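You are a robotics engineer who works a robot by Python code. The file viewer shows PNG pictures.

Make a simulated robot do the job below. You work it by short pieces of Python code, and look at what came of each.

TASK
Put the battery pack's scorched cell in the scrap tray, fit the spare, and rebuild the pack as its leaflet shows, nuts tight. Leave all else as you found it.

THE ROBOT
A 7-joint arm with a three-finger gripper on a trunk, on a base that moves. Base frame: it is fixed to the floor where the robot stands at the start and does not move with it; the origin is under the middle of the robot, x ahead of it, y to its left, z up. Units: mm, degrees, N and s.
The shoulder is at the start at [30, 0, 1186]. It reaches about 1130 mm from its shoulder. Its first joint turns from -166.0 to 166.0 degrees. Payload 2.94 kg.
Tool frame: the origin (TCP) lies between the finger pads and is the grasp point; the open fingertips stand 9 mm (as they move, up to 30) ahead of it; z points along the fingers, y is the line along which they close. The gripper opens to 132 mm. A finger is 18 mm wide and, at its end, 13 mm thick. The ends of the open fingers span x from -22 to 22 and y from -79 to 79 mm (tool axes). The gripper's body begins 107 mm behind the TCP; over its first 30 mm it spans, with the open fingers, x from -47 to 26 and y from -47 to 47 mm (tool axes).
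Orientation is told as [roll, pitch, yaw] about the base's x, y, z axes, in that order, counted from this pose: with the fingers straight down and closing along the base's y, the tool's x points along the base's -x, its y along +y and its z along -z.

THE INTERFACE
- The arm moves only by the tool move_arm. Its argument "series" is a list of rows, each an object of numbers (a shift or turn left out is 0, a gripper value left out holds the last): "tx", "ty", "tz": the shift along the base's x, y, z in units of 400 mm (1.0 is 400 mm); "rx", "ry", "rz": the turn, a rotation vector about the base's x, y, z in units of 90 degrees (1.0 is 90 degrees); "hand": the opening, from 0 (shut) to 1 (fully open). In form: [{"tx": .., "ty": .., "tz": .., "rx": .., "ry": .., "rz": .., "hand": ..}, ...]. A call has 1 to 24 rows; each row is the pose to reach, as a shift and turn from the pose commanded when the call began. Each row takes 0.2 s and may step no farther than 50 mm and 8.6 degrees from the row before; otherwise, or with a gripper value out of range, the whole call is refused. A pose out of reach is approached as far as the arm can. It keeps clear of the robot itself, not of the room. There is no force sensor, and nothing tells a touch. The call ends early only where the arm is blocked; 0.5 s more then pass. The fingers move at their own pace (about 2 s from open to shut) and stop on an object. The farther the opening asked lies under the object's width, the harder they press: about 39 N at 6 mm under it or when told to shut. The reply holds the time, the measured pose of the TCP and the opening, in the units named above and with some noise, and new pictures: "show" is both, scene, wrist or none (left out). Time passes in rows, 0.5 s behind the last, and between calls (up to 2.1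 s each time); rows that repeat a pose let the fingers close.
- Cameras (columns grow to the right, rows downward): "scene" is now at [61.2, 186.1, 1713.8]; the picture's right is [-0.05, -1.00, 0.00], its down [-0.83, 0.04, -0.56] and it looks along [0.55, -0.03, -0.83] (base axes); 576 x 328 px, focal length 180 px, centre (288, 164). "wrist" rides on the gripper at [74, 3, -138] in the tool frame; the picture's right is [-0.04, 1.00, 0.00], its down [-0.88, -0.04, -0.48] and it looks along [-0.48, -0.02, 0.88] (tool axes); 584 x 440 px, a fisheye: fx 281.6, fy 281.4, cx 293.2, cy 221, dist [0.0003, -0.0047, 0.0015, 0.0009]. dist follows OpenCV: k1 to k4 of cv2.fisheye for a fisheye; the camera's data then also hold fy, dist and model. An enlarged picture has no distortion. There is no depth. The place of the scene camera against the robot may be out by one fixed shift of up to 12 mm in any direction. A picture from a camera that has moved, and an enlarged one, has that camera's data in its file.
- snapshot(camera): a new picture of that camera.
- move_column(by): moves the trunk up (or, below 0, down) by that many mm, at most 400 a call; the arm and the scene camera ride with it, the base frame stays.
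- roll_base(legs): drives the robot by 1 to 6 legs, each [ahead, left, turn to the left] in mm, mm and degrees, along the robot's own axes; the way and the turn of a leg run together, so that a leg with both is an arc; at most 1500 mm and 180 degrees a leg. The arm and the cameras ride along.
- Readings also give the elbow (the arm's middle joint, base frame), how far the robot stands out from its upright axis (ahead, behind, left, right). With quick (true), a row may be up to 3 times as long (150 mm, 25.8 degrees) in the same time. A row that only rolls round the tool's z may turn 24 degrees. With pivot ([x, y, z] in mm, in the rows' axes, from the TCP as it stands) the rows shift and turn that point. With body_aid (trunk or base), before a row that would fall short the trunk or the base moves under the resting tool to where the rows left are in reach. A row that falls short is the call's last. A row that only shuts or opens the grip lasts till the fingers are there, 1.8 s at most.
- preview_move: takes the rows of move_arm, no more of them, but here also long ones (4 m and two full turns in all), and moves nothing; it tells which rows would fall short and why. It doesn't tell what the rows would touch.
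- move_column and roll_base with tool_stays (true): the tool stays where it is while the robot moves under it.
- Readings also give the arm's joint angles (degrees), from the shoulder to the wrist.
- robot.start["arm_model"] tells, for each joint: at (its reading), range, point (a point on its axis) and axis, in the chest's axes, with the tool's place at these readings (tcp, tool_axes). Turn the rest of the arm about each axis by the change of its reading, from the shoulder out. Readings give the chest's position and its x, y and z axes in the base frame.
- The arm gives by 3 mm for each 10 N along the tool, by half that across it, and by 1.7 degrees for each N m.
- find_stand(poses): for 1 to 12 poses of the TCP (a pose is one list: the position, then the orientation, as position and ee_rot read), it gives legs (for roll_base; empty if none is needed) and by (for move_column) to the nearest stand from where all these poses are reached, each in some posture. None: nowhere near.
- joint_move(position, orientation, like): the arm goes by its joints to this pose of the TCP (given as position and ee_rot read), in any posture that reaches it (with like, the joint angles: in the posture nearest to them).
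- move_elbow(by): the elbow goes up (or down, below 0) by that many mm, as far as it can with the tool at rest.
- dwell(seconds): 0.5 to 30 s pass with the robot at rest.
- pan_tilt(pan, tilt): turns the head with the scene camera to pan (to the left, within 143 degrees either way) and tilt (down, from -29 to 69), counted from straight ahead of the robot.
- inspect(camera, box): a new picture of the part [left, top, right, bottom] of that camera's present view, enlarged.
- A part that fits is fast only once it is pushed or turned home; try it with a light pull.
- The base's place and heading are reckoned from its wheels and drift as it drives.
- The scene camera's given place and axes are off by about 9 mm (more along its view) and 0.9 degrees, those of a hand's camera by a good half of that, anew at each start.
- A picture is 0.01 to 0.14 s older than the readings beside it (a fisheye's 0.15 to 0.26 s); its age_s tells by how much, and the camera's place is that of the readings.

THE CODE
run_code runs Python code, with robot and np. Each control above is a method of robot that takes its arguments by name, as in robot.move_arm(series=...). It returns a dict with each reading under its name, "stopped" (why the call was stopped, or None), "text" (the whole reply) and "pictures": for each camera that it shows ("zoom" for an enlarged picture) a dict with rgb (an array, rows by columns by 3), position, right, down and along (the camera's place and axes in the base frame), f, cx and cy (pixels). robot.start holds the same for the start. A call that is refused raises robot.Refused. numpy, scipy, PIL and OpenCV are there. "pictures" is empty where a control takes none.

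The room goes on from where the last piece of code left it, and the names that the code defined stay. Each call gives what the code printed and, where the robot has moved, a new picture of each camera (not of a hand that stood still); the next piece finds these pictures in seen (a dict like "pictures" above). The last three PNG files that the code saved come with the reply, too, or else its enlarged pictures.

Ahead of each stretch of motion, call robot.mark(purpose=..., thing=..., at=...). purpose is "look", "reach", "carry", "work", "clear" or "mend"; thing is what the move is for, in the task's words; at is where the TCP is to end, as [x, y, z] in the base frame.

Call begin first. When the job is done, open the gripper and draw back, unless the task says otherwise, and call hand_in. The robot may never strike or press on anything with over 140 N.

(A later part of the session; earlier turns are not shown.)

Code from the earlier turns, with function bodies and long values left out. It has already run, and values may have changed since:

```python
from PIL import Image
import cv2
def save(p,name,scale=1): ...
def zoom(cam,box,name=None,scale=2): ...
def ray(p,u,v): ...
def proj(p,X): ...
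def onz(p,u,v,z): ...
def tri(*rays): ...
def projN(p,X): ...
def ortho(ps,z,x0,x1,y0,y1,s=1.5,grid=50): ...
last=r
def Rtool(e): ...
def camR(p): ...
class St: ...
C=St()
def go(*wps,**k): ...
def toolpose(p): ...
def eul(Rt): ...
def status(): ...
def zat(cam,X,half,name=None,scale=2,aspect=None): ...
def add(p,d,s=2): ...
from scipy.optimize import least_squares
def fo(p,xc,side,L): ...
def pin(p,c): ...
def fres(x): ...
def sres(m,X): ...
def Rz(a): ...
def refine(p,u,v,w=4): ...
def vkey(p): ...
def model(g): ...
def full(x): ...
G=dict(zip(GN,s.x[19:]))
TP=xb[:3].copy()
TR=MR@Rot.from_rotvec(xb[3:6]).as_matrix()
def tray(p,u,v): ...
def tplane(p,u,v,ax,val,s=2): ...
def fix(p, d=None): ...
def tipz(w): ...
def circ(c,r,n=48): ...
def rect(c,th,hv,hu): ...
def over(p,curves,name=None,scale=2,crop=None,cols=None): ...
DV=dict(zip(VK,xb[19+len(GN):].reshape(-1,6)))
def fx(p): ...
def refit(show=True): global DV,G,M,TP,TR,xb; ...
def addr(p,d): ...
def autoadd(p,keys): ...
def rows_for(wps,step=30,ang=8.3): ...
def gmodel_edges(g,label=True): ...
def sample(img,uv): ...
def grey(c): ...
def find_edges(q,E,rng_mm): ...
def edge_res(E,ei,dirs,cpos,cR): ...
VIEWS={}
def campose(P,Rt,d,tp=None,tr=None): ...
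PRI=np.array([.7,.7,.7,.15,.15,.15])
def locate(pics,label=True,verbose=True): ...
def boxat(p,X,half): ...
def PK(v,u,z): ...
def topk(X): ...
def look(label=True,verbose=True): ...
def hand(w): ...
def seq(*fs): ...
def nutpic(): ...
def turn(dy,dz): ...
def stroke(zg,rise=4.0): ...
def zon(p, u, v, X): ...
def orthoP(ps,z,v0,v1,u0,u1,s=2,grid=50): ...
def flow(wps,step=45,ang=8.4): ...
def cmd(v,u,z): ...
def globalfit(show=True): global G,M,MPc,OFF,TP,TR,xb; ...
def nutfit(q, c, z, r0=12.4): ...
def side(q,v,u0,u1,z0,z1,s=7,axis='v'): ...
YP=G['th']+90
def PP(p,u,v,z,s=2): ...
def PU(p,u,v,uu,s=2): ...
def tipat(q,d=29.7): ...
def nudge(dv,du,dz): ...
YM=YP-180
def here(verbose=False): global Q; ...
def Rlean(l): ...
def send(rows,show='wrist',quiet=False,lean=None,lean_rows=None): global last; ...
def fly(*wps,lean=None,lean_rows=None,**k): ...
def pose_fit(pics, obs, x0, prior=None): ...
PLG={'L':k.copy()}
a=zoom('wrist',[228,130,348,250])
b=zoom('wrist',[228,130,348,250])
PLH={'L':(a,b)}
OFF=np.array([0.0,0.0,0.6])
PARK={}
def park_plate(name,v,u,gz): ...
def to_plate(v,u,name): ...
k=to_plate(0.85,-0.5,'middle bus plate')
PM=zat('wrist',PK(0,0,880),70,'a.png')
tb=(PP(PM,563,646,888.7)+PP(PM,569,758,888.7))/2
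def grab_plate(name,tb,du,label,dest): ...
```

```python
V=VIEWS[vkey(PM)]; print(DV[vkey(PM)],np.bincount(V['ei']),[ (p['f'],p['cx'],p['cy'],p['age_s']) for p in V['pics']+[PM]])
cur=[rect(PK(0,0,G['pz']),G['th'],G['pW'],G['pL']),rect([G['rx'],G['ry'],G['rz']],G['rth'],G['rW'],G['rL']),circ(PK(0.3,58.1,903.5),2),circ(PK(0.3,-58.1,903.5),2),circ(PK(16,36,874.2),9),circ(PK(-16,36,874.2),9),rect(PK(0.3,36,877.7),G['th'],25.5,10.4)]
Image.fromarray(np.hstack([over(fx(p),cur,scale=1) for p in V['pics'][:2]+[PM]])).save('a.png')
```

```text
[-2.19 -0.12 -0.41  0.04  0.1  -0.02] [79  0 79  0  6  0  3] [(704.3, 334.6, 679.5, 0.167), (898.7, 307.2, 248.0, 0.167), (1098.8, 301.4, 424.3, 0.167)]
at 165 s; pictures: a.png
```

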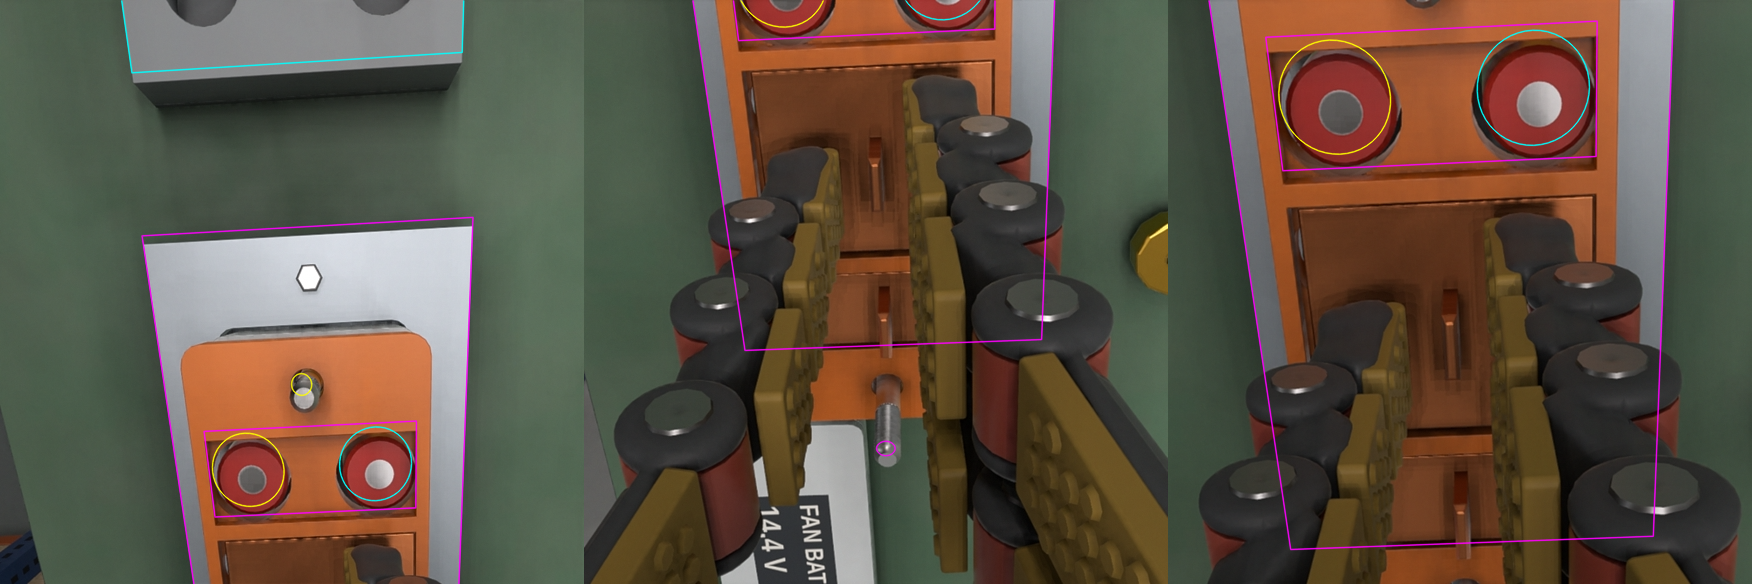

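```python
def locate(pics,label=False,verbose=True):
    key=vkey(pics[0]); E=gmodel_edges(G,label); P,Rt=toolpose(pics[0])
    d0=np.zeros(6); g=C.p+OFF-P
    if np.linalg.norm(g)<6: d0[:3]=(g+np.array(last['position'])-P)/3
    d=d0.copy()
    for rng in (5.0,2.5,1.2,0.7):
        F=[f for p in pics for f in find_edges(fix(p,d),E,rng)]
        if len(F)<10: print('FEW EDGES'); DV[key]=d0; return fix(pics[0],d0)
        ei=np.array([f[0] for f in F]); dirs=np.array([f[1] for f in F]); cnt=np.bincount(ei)[ei]; wt=np.minimum(1,np.sqrt(12/cnt))
        s=least_squares(lambda d:np.r_[edge_res(E,ei,dirs,*campose(P,Rt,d))/0.4*wt,(d-d0)/PRI],d,loss='soft_l1' if rng>2 else 'cauchy',f_scale=1.5); d=s.x
    res=edge_res(E,ei,dirs,*campose(P,Rt,d)); ok=np.abs(res)<2; n=np.bincount(ei[ok],minlength=8)
    DV[key]=d; VIEWS[key]=dict(P=P,Rt=Rt,ei=ei[ok],dirs=dirs[ok],pics=pics,label=label,cmd=(C.p.copy(),C.yaw))
    q=fix(pics[0],d)
    if verbose or n[1::2].sum()<25 or n[0::2].sum()<25 or res[ok].std()>0.4: print('   edges',n,'rms',res[ok].std().round(2),'d',d)
    return q
park_plate('M',160,-138,906.8)
k=to_plate(0.9,-31.5,'right bus plate'); PR=zat('wrist',PK(0,-20,880),70,'a.png'); save(PARK['M'][2],'b.png',1.5)
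```

```text
t 167.8 cmd [902.79 -75.81 830.9 ] -74.44 0 | cam-tool [904.1 -75.5 831. ] [  0.17   0.08 -74.37] | read [902.2, -75.8, 832.1] [0.1, 0.1, -74.4] w 2.5 j [21.7, 40.7, 29.9, 70.0, 0.3, 39.0, 52.0] chest z 1191.0
at v,u,z [ 158.12 -138.25  831.68] yaw-pack 0.2 lean(v,u) deg [ 0.14 -0.19] P-cmd [-1.74 -0.74  0.78] w 2.5
at v,u,z [ 159.18 -137.93  831.86] yaw-pack 0.2 lean(v,u) deg [ 0.14 -0.12] P-cmd [-0.81 -0.15  0.96] w 12.8
t 171.7 cmd [720.95 -15.88 920.4 ] -74.44 13 | cam-tool [721.53 -15.23 920.04] [  0.09   0.12 -74.32] | read [721.8, -15.0, 921.4] [0.1, 0.1, -74.4] w 12.8 j [23.2, 9.9, 38.7, 101.5, 0.4, 29.6, 50.4] chest z 1192.4
at v,u,z [  0.09 -31.25 921.58] yaw-pack 0.07 lean(v,u) deg [0.04 0.14] P-cmd [-0.84  0.02  1.18] w 12.8
at 172 s; pictures: scene, wrist, a.png, b.png
```

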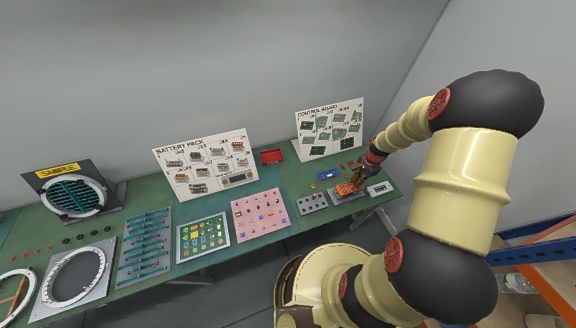

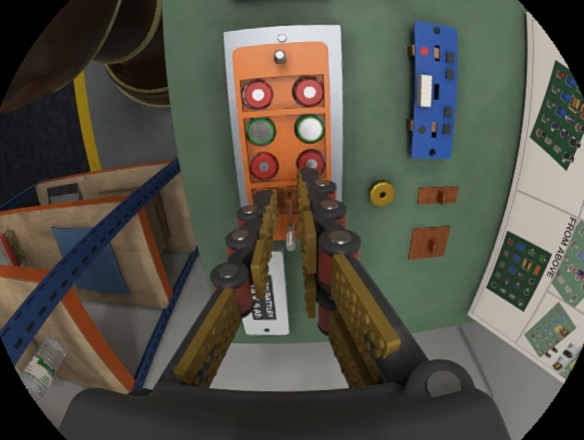

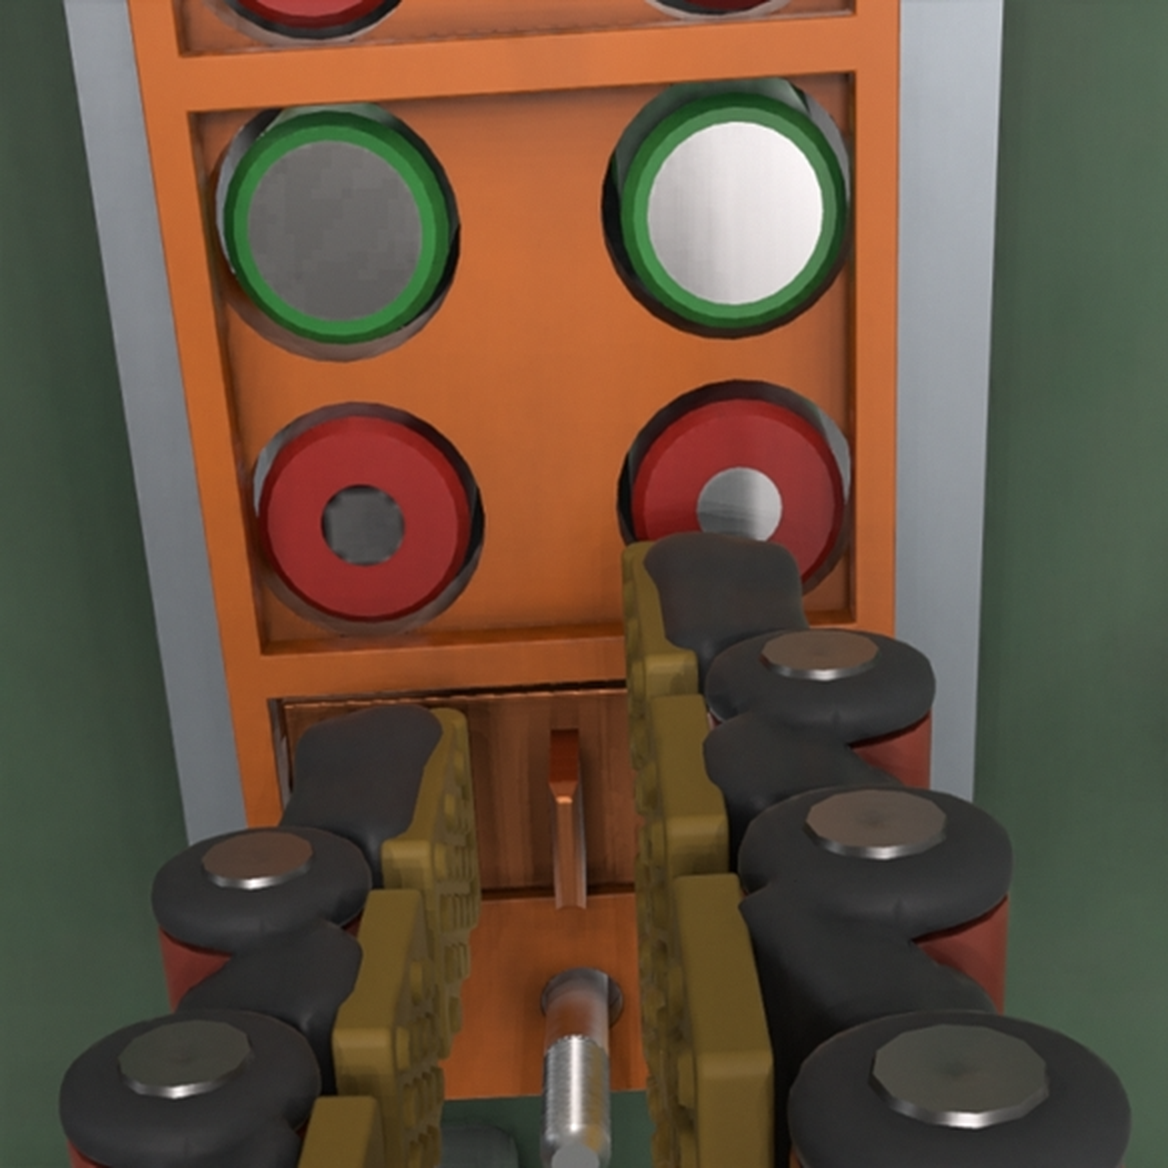

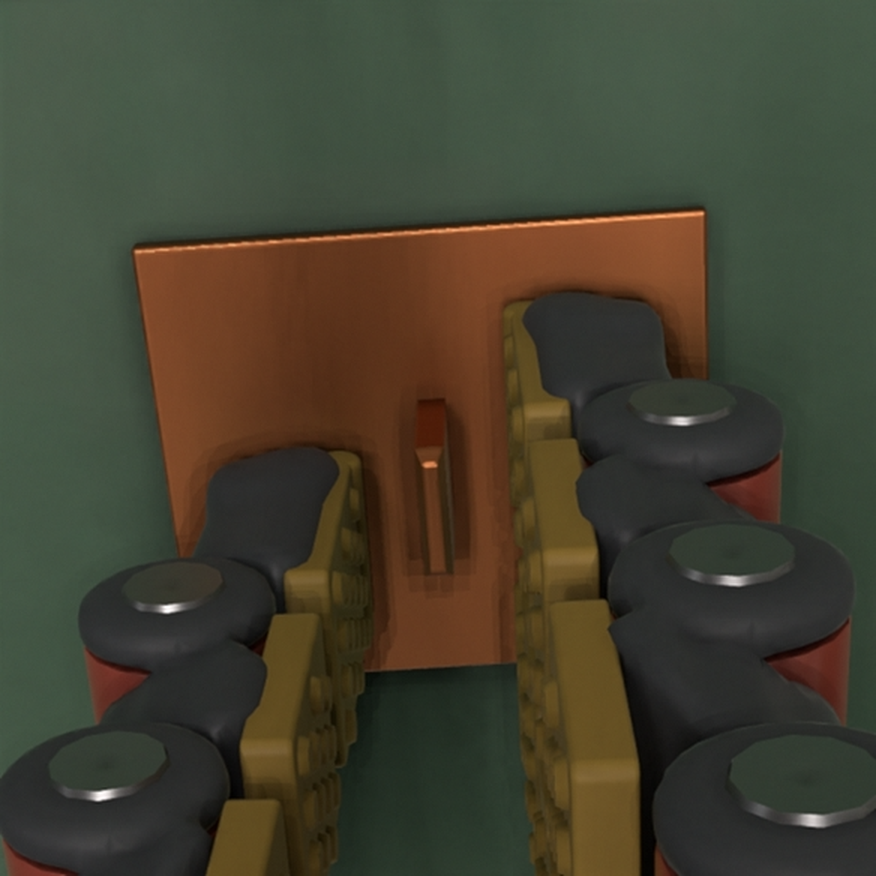

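```python
tb=(PP(PR,564,799,888.7)+PP(PR,571,907,888.7))/2; print(tb,'stud',PP(PR,574,1160,903.5),'cells',[PP(PR,u,v,874.2) for u,v in ((335,229),(735,212),(363,525),(740,507))])
grab_plate('R',tb,6.0,'right bus plate',(160,-190))
```

```text
[  0.95 -37.51 888.7 ] stud [  0.51 -58.76 903.5 ] cells [array([-15.27,  11.9 , 874.2 ]), array([ 16.82,  11.7 , 874.2 ]), array([-15.38, -12.5 , 874.2 ]), array([ 16.86, -12.45, 874.2 ])]
t 172.8 cmd [721.85 -15.9  906.12] -74.44 13 | cam-tool [722.19 -15.29 908.12] [  0.13   0.13 -74.35] | read [720.7, -15.5, 907.6] [0.1, 0.1, -74.4] w 12.8 j [23.2, 11.3, 39.4, 100.8, 0.4, 28.3, 50.4] chest z 1192.4
at v,u,z [  0.85 -31.85 907.24] yaw-pack 0.12 lean(v,u) deg [-0.05  0.2 ] P-cmd [-0.85 -0.33  1.12] w 2.4
t 175.1 cmd [721.85 -15.9  920.12] -74.44 0 | cam-tool [724.74 -15.9  921.9 ] [  0.02   0.08 -74.37] | read [721.5, -16.0, 920.8] [0.0, 0.2, -74.3] w 2.4 j [23.1, 10.2, 38.6, 101.2, 0.4, 29.9, 50.5] chest z 1192.4
at 175 s; pictures: scene, wrist, a.png
```

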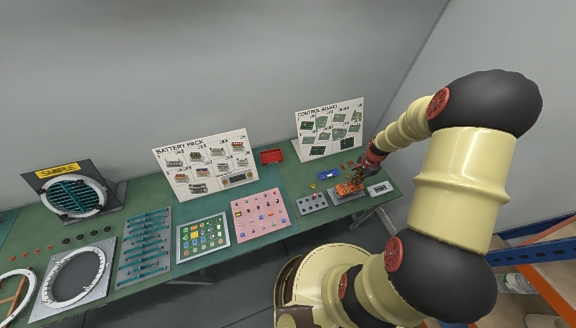

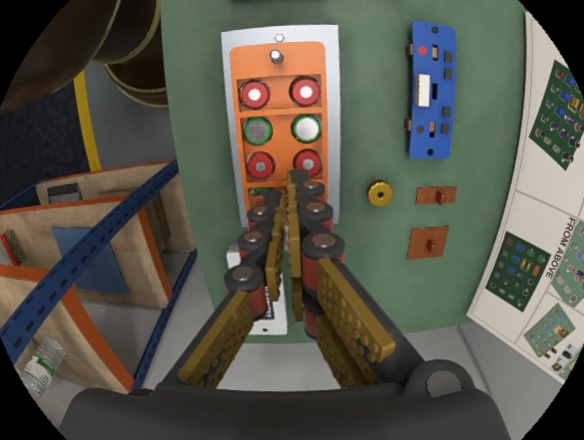

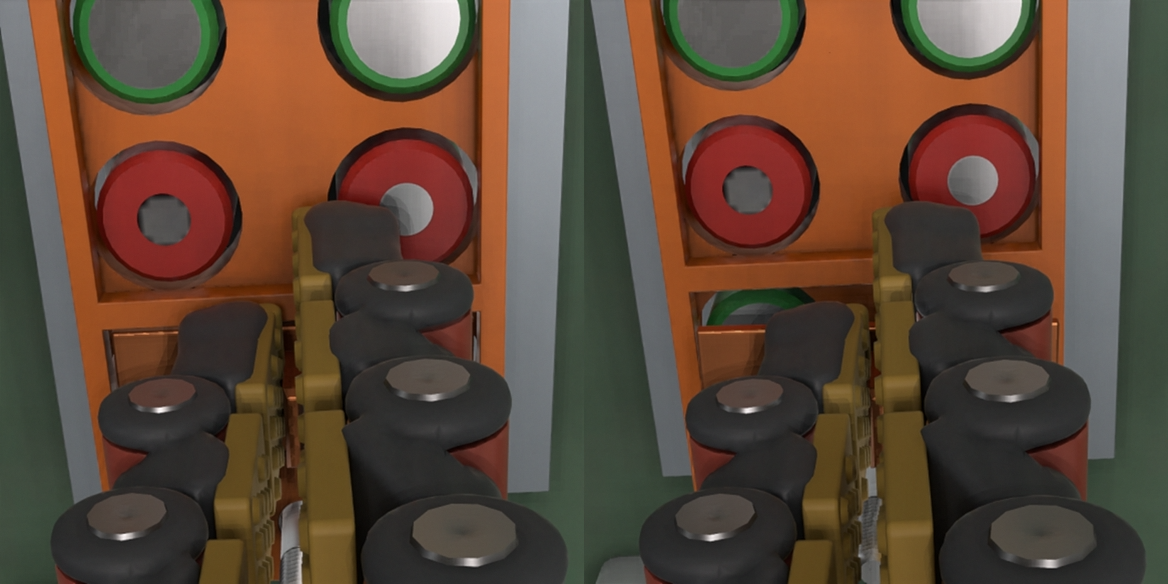

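```python
park_plate('R',160,-188,907.3)
robot.mark(purpose='reach',thing='orange cell frame',at=list(PK(0,0,898)))
fly((C.p+[0,0,25],None,None,14),(cmd(140,-175,900),YM+30,72),(cmd(40,-50,945),YP-30,None),(cmd(0.3,-0.3,938),YP,None),(cmd(0.3,-0.3,915),YP,None,14))
k=here(); FR0=zat('wrist',PK(0,0,877),125,'a.png'); save(PARK['R'][2],'b.png',1.5)
```

```text
t 178.1 cmd [ 916.2  -123.98  831.4 ] -74.44 0 | cam-tool [ 917.97 -124.19  832.56] [ -0.05   0.19 -74.41] | read [917.7, -124.9, 833.2] [0.0, 0.2, -74.3] w 2.4 j [24.9, 45.3, 27.3, 64.1, 0.3, 43.1, 48.8] chest z 1192.5
at v,u,z [ 160.02 -188.32  832.64] yaw-pack 0.11 lean(v,u) deg [0.06 0.07] P-cmd [ 0.11 -0.31  1.24] w 2.4
at v,u,z [ 160.29 -188.46  832.6 ] yaw-pack 0.11 lean(v,u) deg [0.07 0.14] P-cmd [ 0.4  -0.36  1.2 ] w 12.9
t 185.3 cmd [712.    14.01 914.4 ] 105.56 72 | cam-tool [712.34  14.79 914.55] [  0.01   0.12 105.36] | read [714.1, 14.0, 913.7] [0.0, 0.2, 105.3] w 72.1 j [20.0, 8.3, 40.3, 103.6, -0.2, 27.6, -125.6] chest z 1192.3
at v,u,z [  0.99  -1.18 915.95] yaw-pack -0.2 lean(v,u) deg [ 0.02 -0.14] P-cmd [ 0.9  -0.66  1.55] w 72.1
at 185 s; pictures: scene, wrist, a.png, b.png
```

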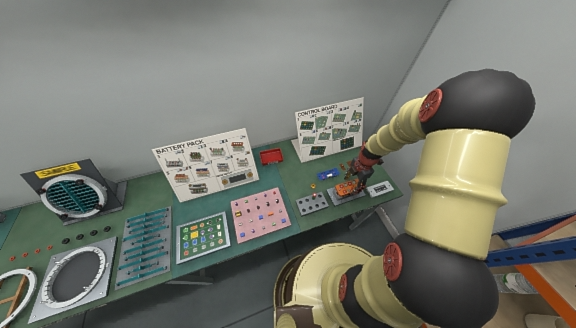

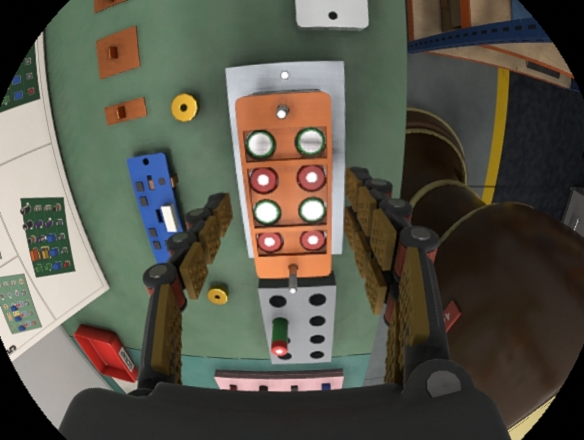

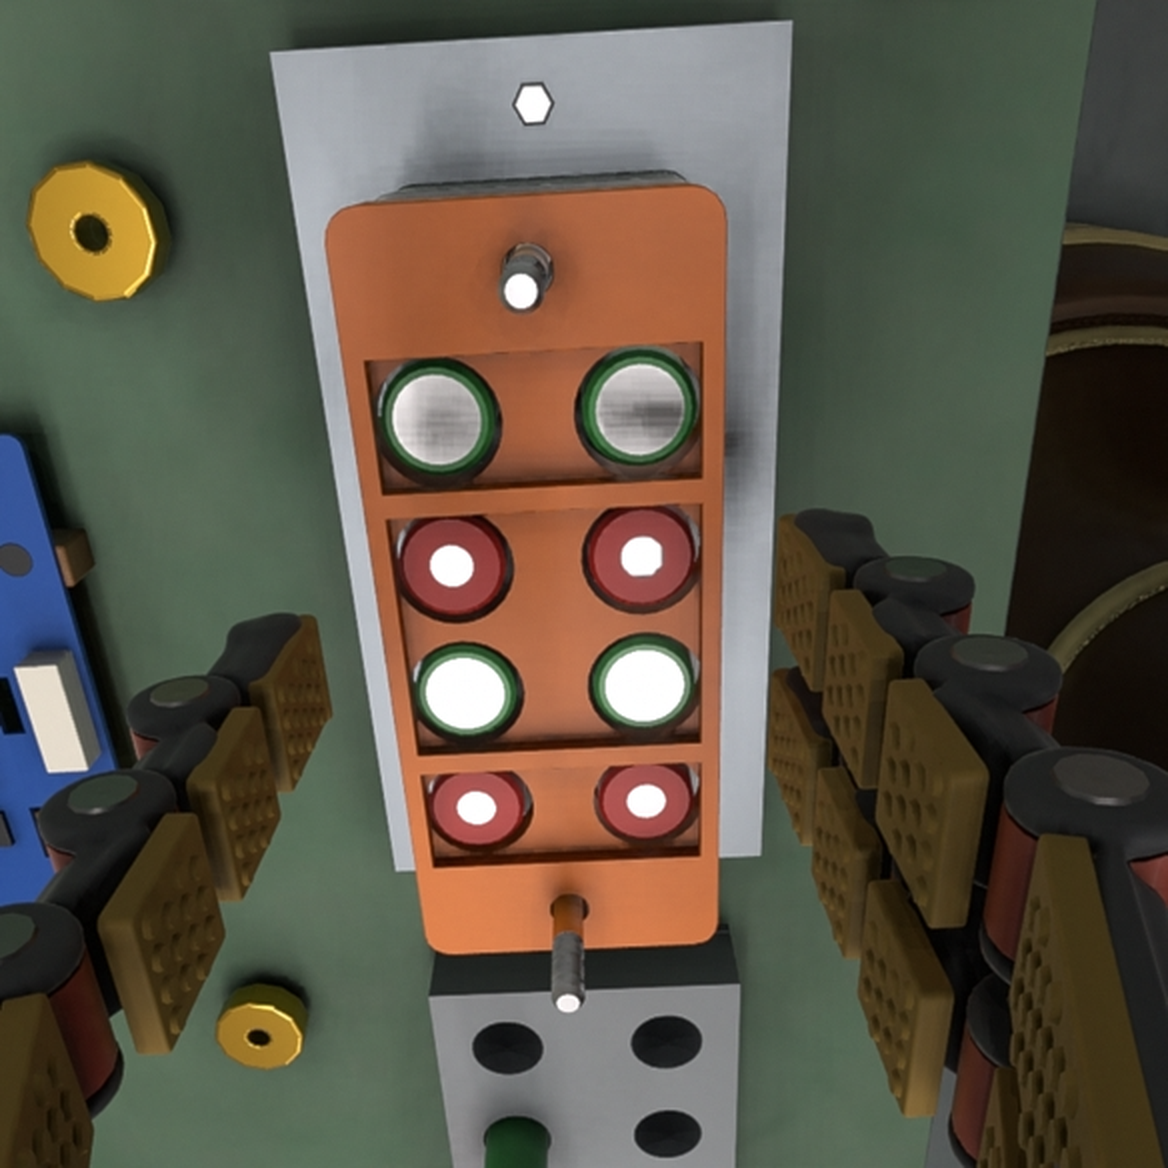

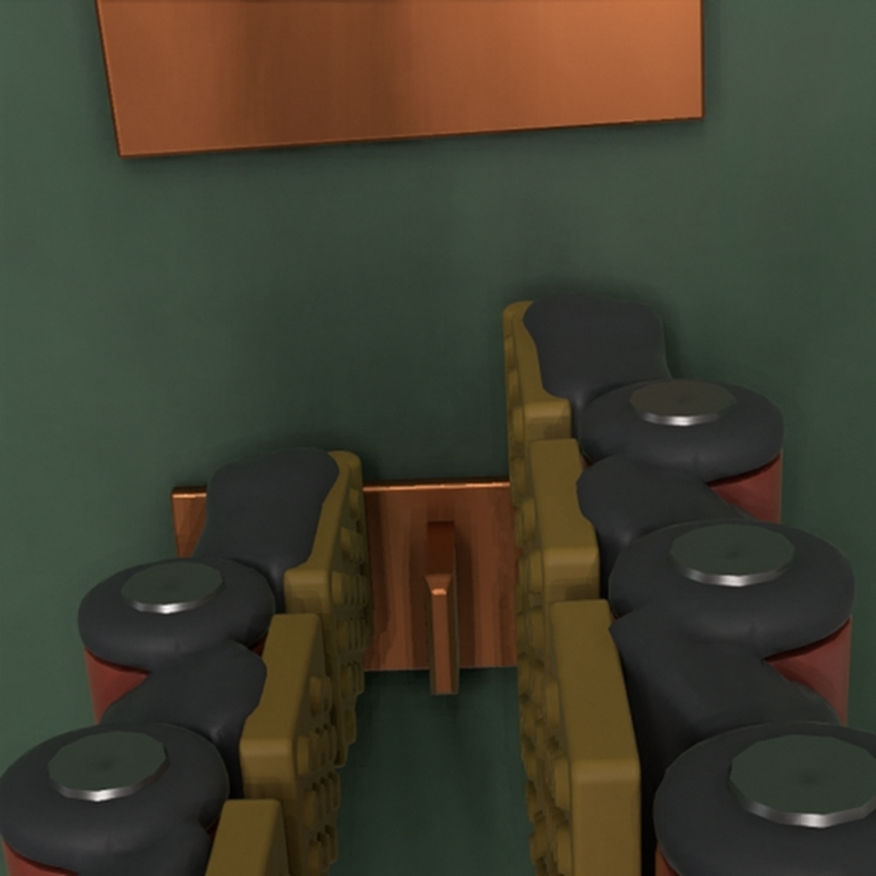

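```python
print('studs',PP(FR0,520,291,903.5),PP(FR0,568,1002,903.5),'holes',PP(FR0,527,271,877.7),PP(FR0,569,910,877.7),'sides',PP(FR0,326,240,877.7),PP(FR0,727,230,877.7),PP(FR0,424,920,877.7),PP(FR0,719,915,877.7))
CELLS0=[PP(FR0,u,v,874.2) for u,v in ((436,419),(639,408),(451,565),(641,556),(465,692),(645,685),(477,807),(646,800))]; print(np.array(CELLS0))
k=topk(Q['P'])
fly((nudge(0.45-k[0],-0.3-k[1],898.8-k[2]),YP+0.2,None,9)); send(hand(48),quiet=True); k=here(); FRAME_GRIP=(C.p.copy(),k.copy())
FR1=zoom('wrist',[190,70,400,290],'b.png')
robot.mark(purpose='carry',thing='orange cell frame',at=list(PK(58,-195,832)))
fly((nudge(0,0,11),None,None,4)); k=here(); FR2=zoom('wrist',[190,70,400,290],'a.png'); zat('scene',PK(0,0,870),22,'c.png')
```

```text
studs [  0.74 -58.37 903.5 ] [  0.76  58.14 903.5 ] holes [  0.73 -58.22 877.7 ] [  0.55  57.99 877.7 ] sides [ 29.36 -63.84 877.7 ] [-28.31 -62.18 877.7 ] [ 29.18  58.96 877.7 ] [-28.81  60.74 877.7 ]
[[ 16.74 -36.97 874.2 ]
 [-15.36 -37.02 874.2 ]
 [ 16.84 -12.68 874.2 ]
 [-15.18 -12.62 874.2 ]
 [ 16.78  11.22 874.2 ]
 [-15.41  11.5  874.2 ]
 [ 16.83  35.53 874.2 ]
 [-15.15  35.63 874.2 ]]
t 186.2 cmd [711.25  14.72 897.25] 105.76 72 | cam-tool [710.59  15.54 898.54] [  0.14   0.05 105.77] | read [710.9, 15.5, 898.5] [0.1, 0.0, 105.8] w 72.1 j [20.0, 9.7, 41.2, 103.1, -0.2, 25.8, -126.0] chest z 1192.3
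at v,u,z [ -0.62   0.68 898.77] yaw-pack 0.29 lean(v,u) deg [-0.06 -0.11] P-cmd [-0.4  -0.    1.52] w 58.0
t 188.4 cmd [711.25  14.72 908.25] 105.76 48 | cam-tool [709.13  15.37 909.89] [  0.11   0.08 105.81] | read [711.6, 15.0, 909.3] [0.1, 0.0, 105.8] w 57.6 j [20.0, 8.7, 40.6, 103.6, -0.2, 26.9, -126.0] chest z 1192.3
at v,u,z [ -0.71   0.88 908.52] yaw-pack 0.29 lean(v,u) deg [-0.07 -0.13] P-cmd [-0.53  0.16  0.27] w 57.6
at 188 s; pictures: scene, wrist, b.png, a.png, c.png
```

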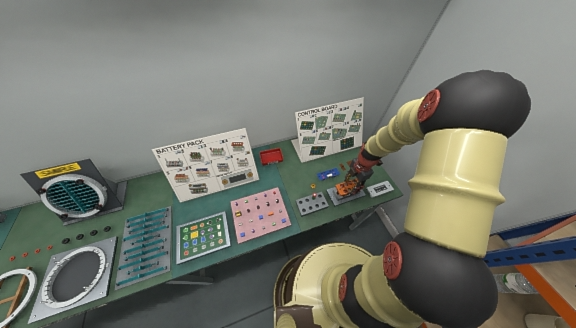

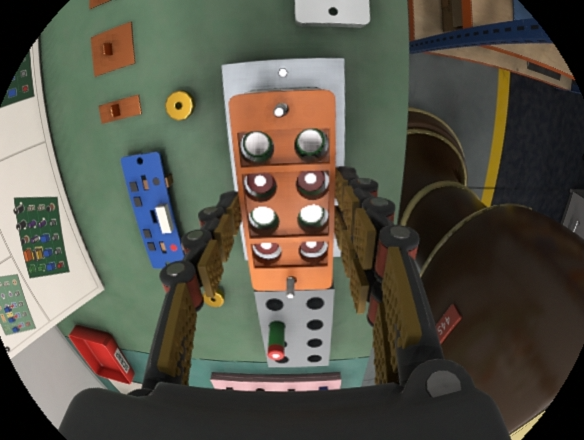

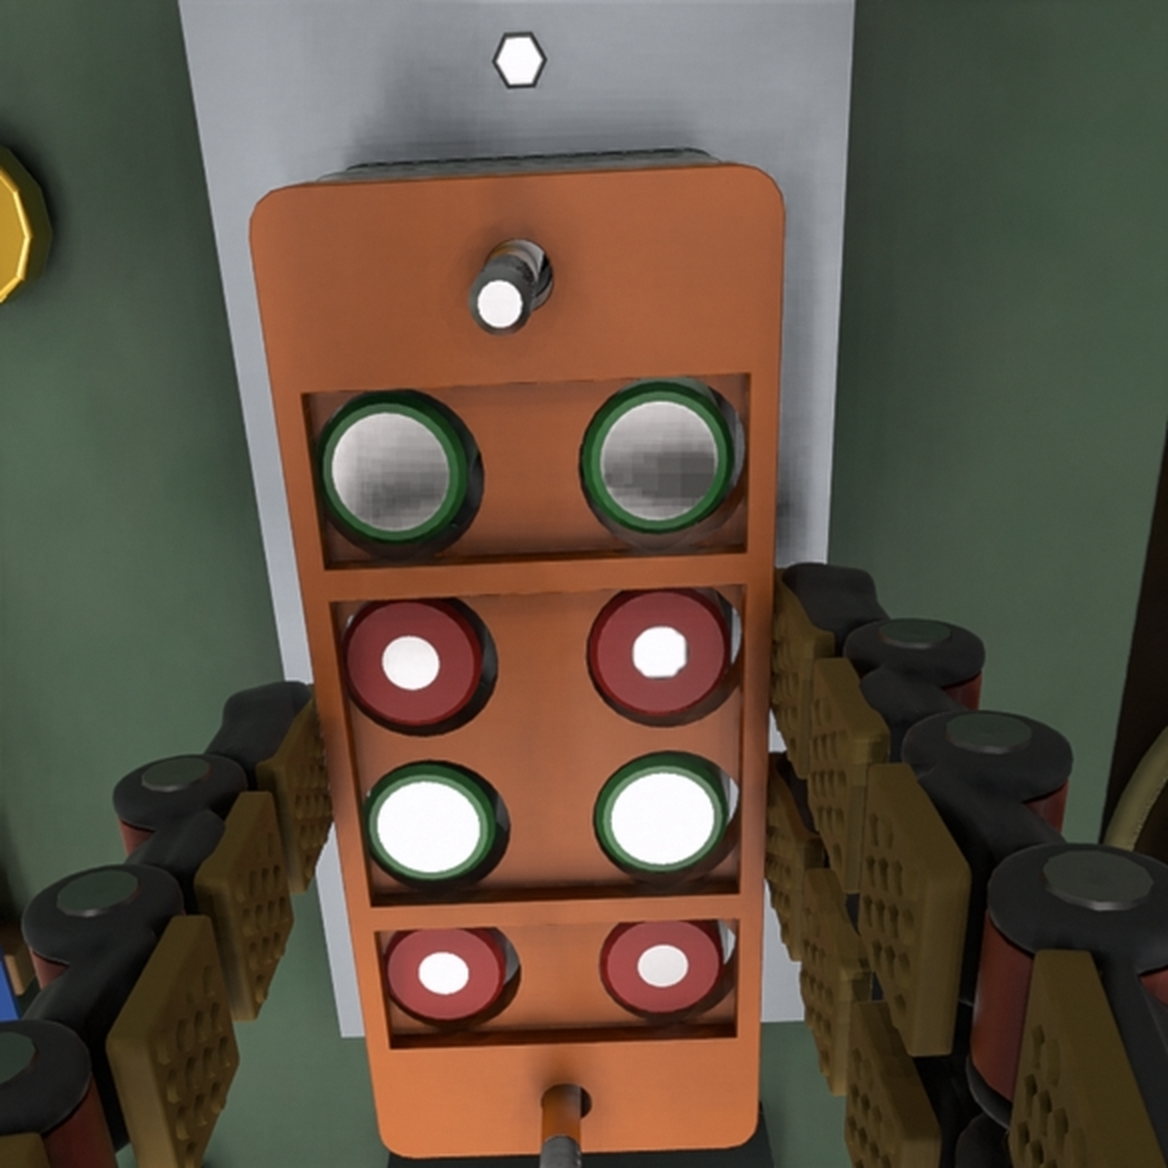

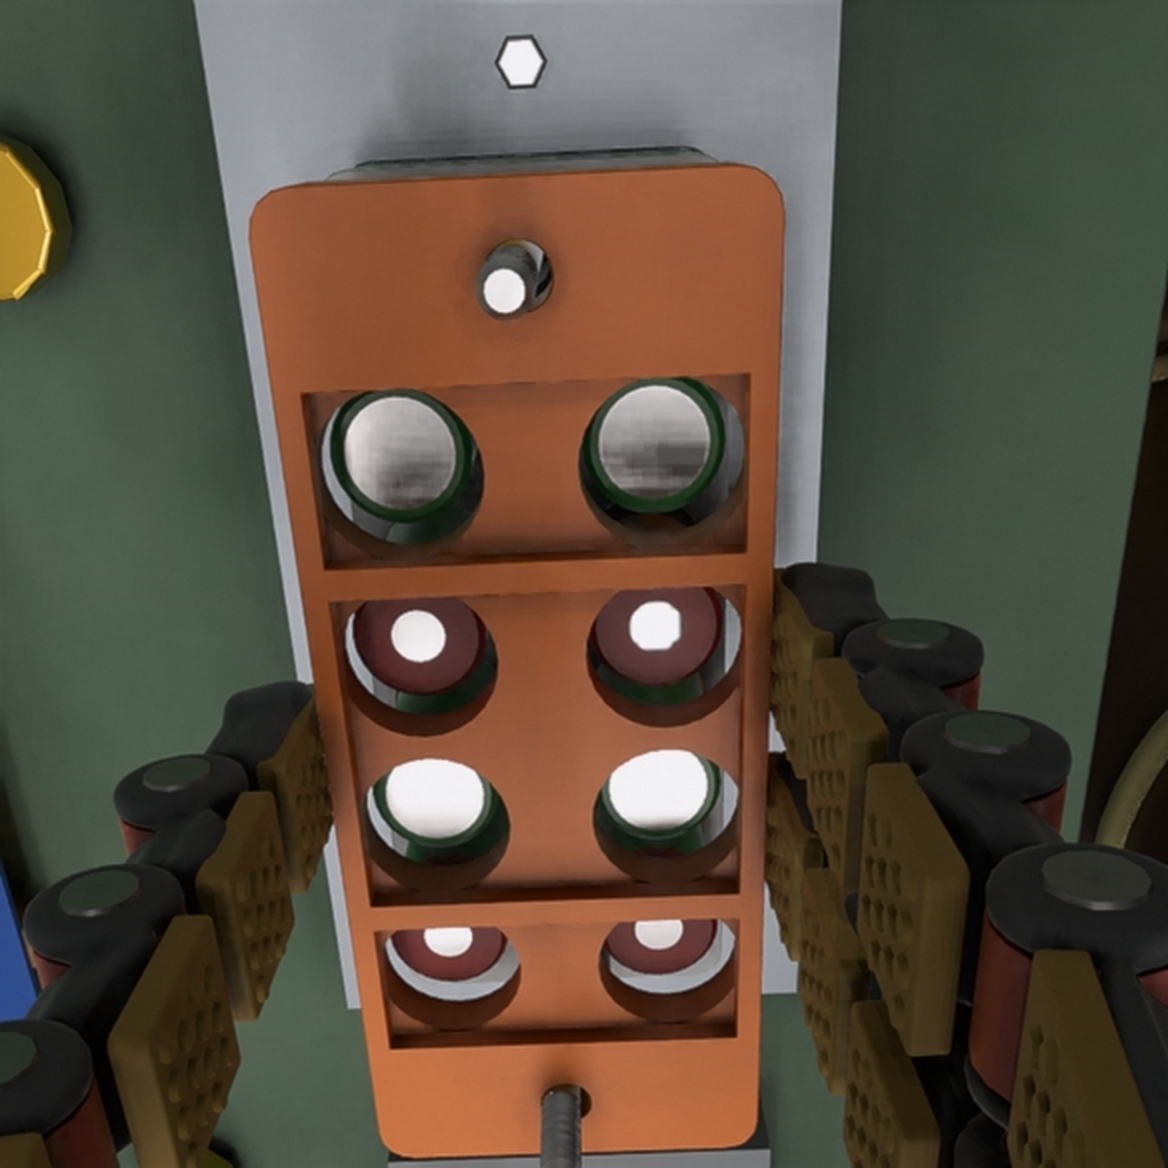

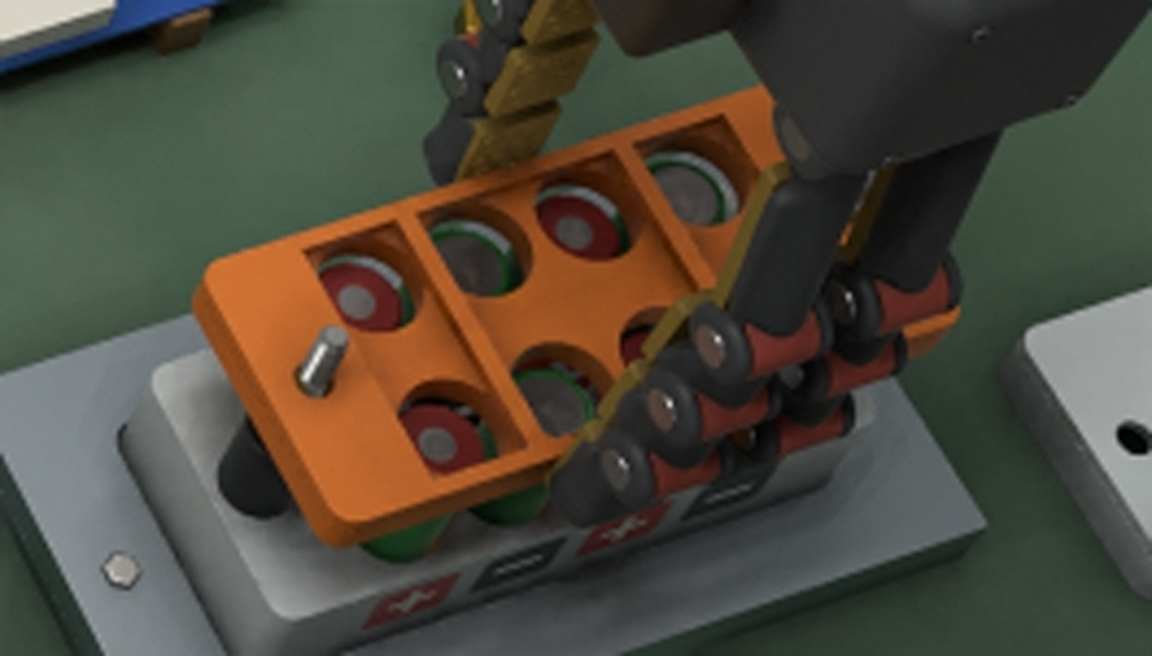

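```python
FRP=(58,-195)
fly((nudge(1.0,-0.7,4),None,None,4),(nudge(1.0,-0.7,42),None,None,13),(cmd(40,-165,948),None,None),(cmd(*FRP,915),None,None),(cmd(*FRP,843),None,None,36),(cmd(*FRP,831.5),None,None,6))
k=here(); FRP_POSE=(C.p.copy(),k.copy())
robot.mark(purpose='clear',thing='orange cell frame',at=list(C.p+[0,0,40]))
send(hand(72),quiet=True); here(); FR3=zoom('wrist',[190,70,400,310],'b.png')
robot.mark(purpose='reach',thing='scorched cell',at=list(PK(-15.3,-12.5,890)))
fly((C.p+[0,0,40],None,None,20),(cmd(40,-160,945),None,30),(cmd(-15.3,-12.5,945),None,None),(cmd(-15.3,-12.5,925),None,None,12))
k=here(); CE0=zat('wrist',PK(0,-5,874),105,'a.png'); zat('scene',PK(0,0,860),20,'c.png')
```

```text
t 191.9 cmd [ 819.81 -158.08  830.9 ] 105.76 48 | cam-tool [ 819.15 -158.59  831.34] [  0.11  -0.04 105.88] | read [819.4, -158.1, 831.6] [0.2, -0.1, 105.8] w 57.6 j [31.3, 35.8, 33.2, 75.3, -0.2, 35.4, -137.4] chest z 1191.1
at v,u,z [  56.88 -195.07  831.43] yaw-pack 0.29 lean(v,u) deg [-0.14  0.03] P-cmd [-1.06 -0.37  0.53] w 57.6
at v,u,z [  56.44 -195.06  830.93] yaw-pack 0.29 lean(v,u) deg [-0.16  0.02] P-cmd [-1.49 -0.47  0.03] w 71.9
t 195.4 cmd [700.25  -1.93 924.4 ] 105.76 30 | cam-tool [699.86  -1.41 924.52] [  0.1   -0.1  105.78] | read [702.0, -0.7, 924.5] [0.2, -0.1, 105.7] w 29.5 j [22.5, 6.8, 40.1, 104.4, 0.2, 28.7, -128.8] chest z 1191.7
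at v,u,z [-14.45 -13.21 924.86] yaw-pack 0.19 lean(v,u) deg [-0.05  0.13] P-cmd [ 1.   -0.45  0.46] w 29.5
at 195 s; pictures: scene, wrist, b.png, a.png, c.png
```

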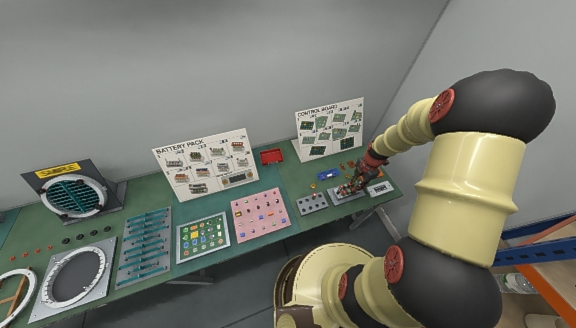

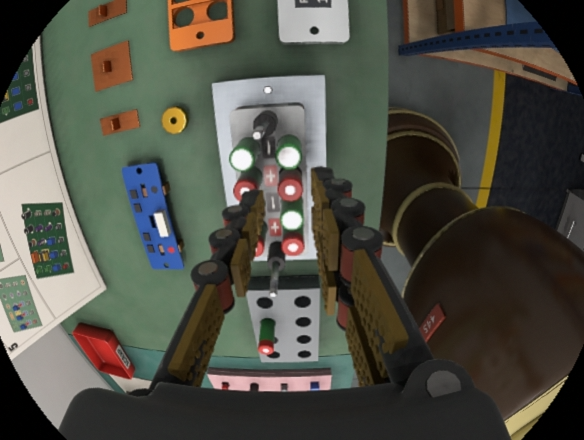

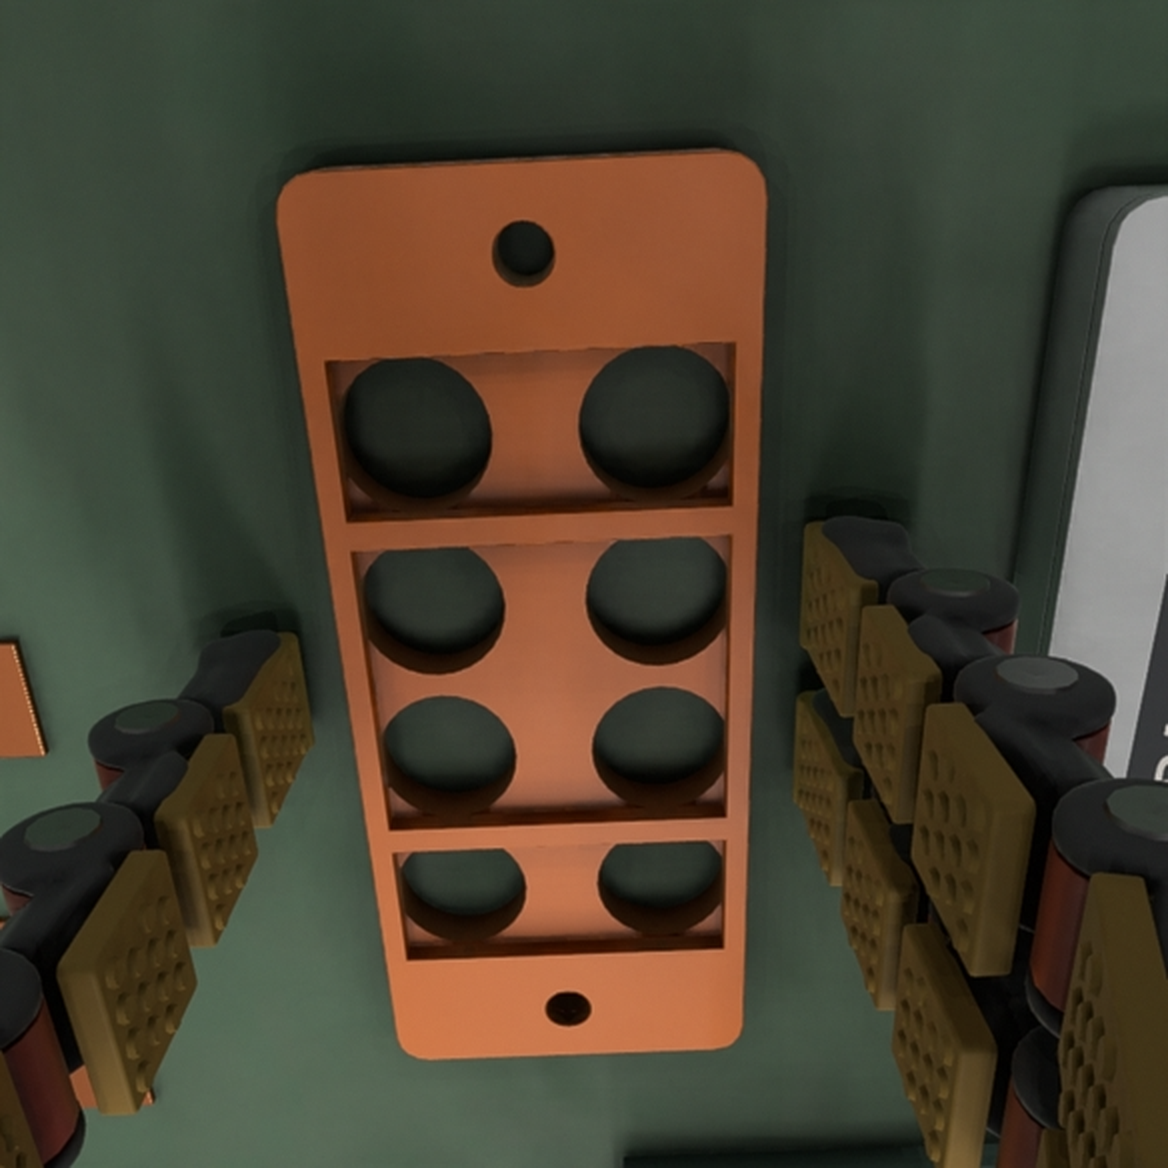

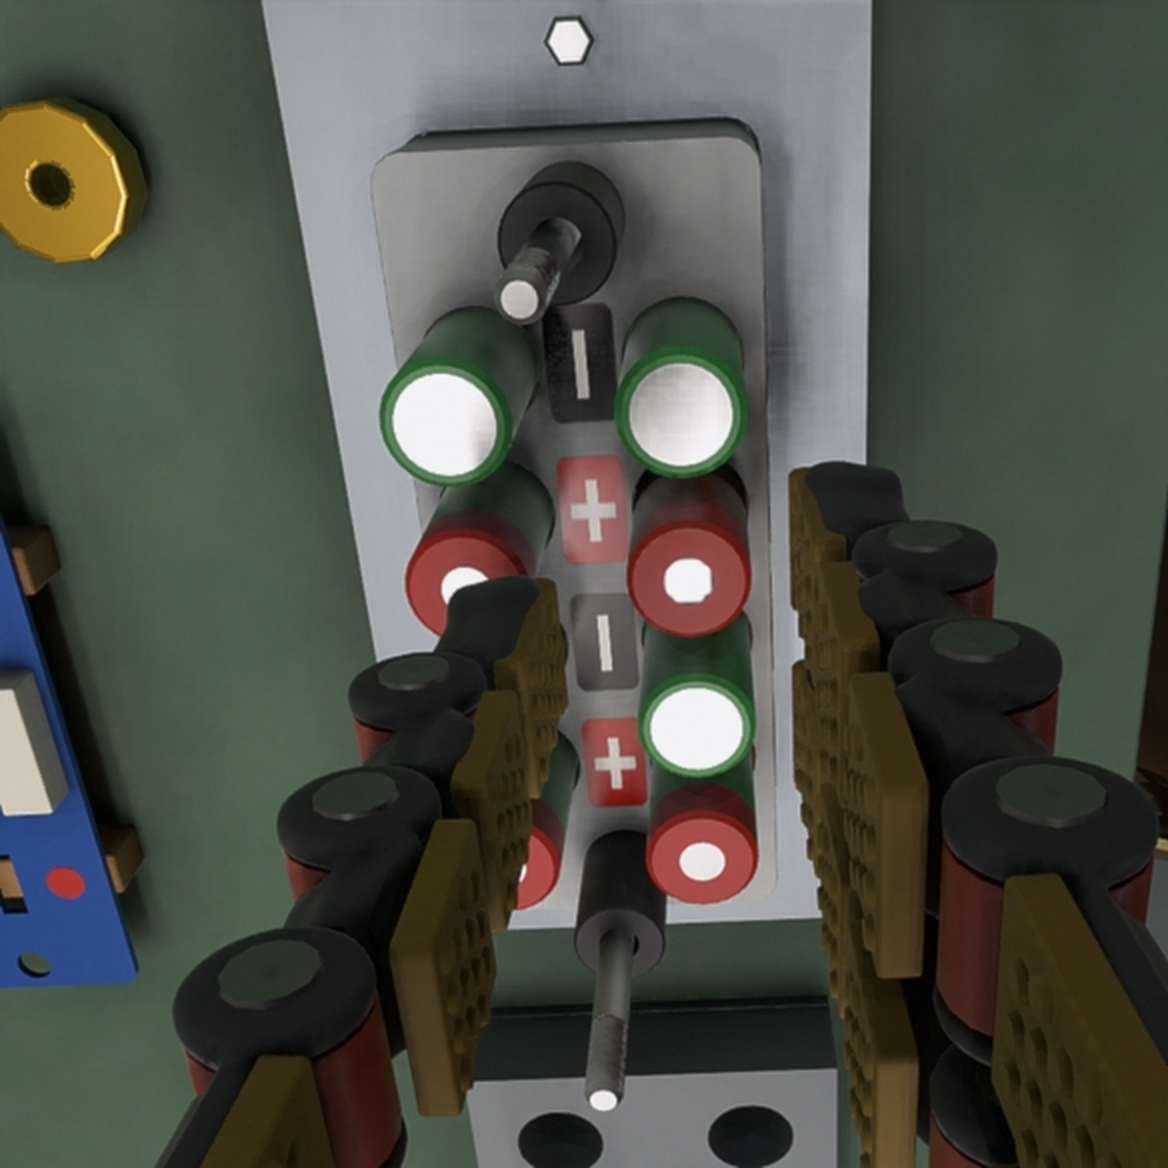

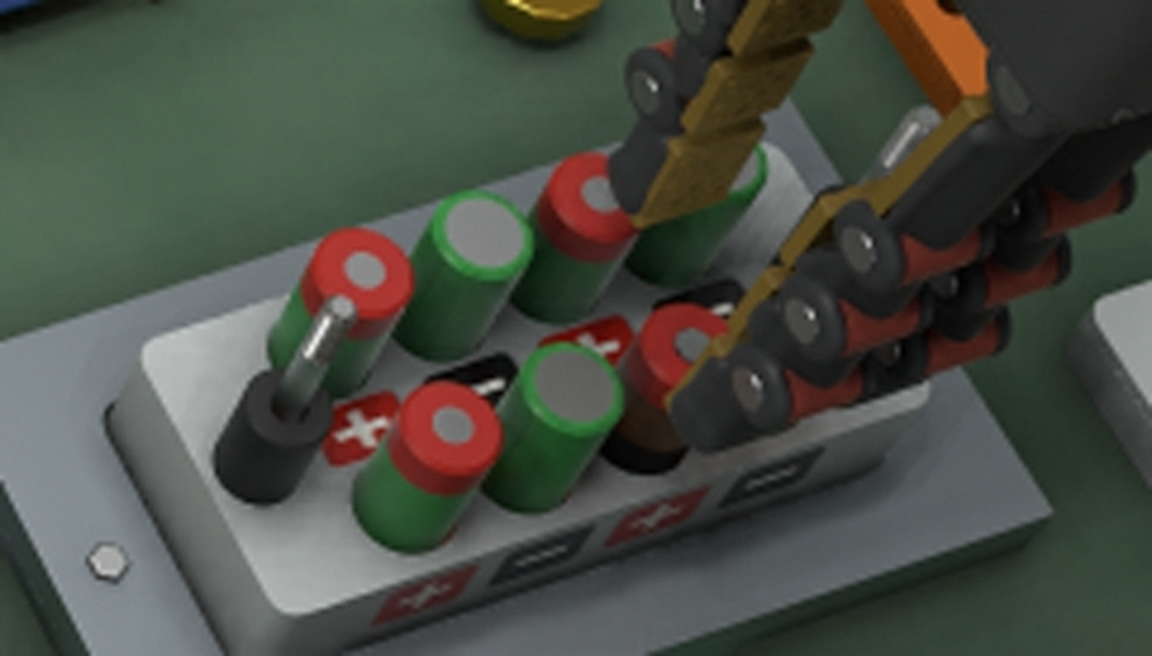

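```python
T3=zoom('wrist',[205,180,285,260])
def toolplane_img(p,x,y0,y1,z0,z1,s=20):
    ys=np.arange(y0,y1,1/s); zs=np.arange(z0,z1,1/s); Z,Y=np.meshgrid(zs,ys,indexing='ij')
    X=np.stack([np.full(Z.shape,x),Y,Z],-1); c=(X-TP)@TR
    uv=np.stack([p['cx']+p['f']*c[...,0]/c[...,2],p['cy']+p['f']*c[...,1]/c[...,2]],-1).astype(np.float32)
    out=cv2.remap(np.ascontiguousarray(p['rgb']),uv[...,0]-.5,uv[...,1]-.5,cv2.INTER_CUBIC); out=np.clip(255*(out/255.)**0.6,0,255).astype(np.uint8); ov=out.copy()
    for z in np.arange(np.ceil(z0/5)*5,z1,5): r=int((z-z0)*s); cv2.line(ov,(0,r),(out.shape[1],r),(255,255,0),1); cv2.putText(out,str(int(z)),(2,r-2),0,0.5,(255,255,255),1)
    for y in np.arange(np.ceil(y0/5)*5,y1,5): r=int((y-y0)*s); cv2.line(ov,(r,0),(r,out.shape[0]),(255,255,0),1); cv2.putText(out,str(int(y)),(r+2,14),0,0.5,(255,255,255),1)
    return cv2.addWeighted(out,.6,ov,.4,0)
Image.fromarray(toolplane_img(T3,8.8,-42,-8,-10,36)).save('a.png')
CE1=zat('wrist',PK(-5,-12,874),42,'b.png')
```

```text
at 195 s; pictures: a.png, b.png
```

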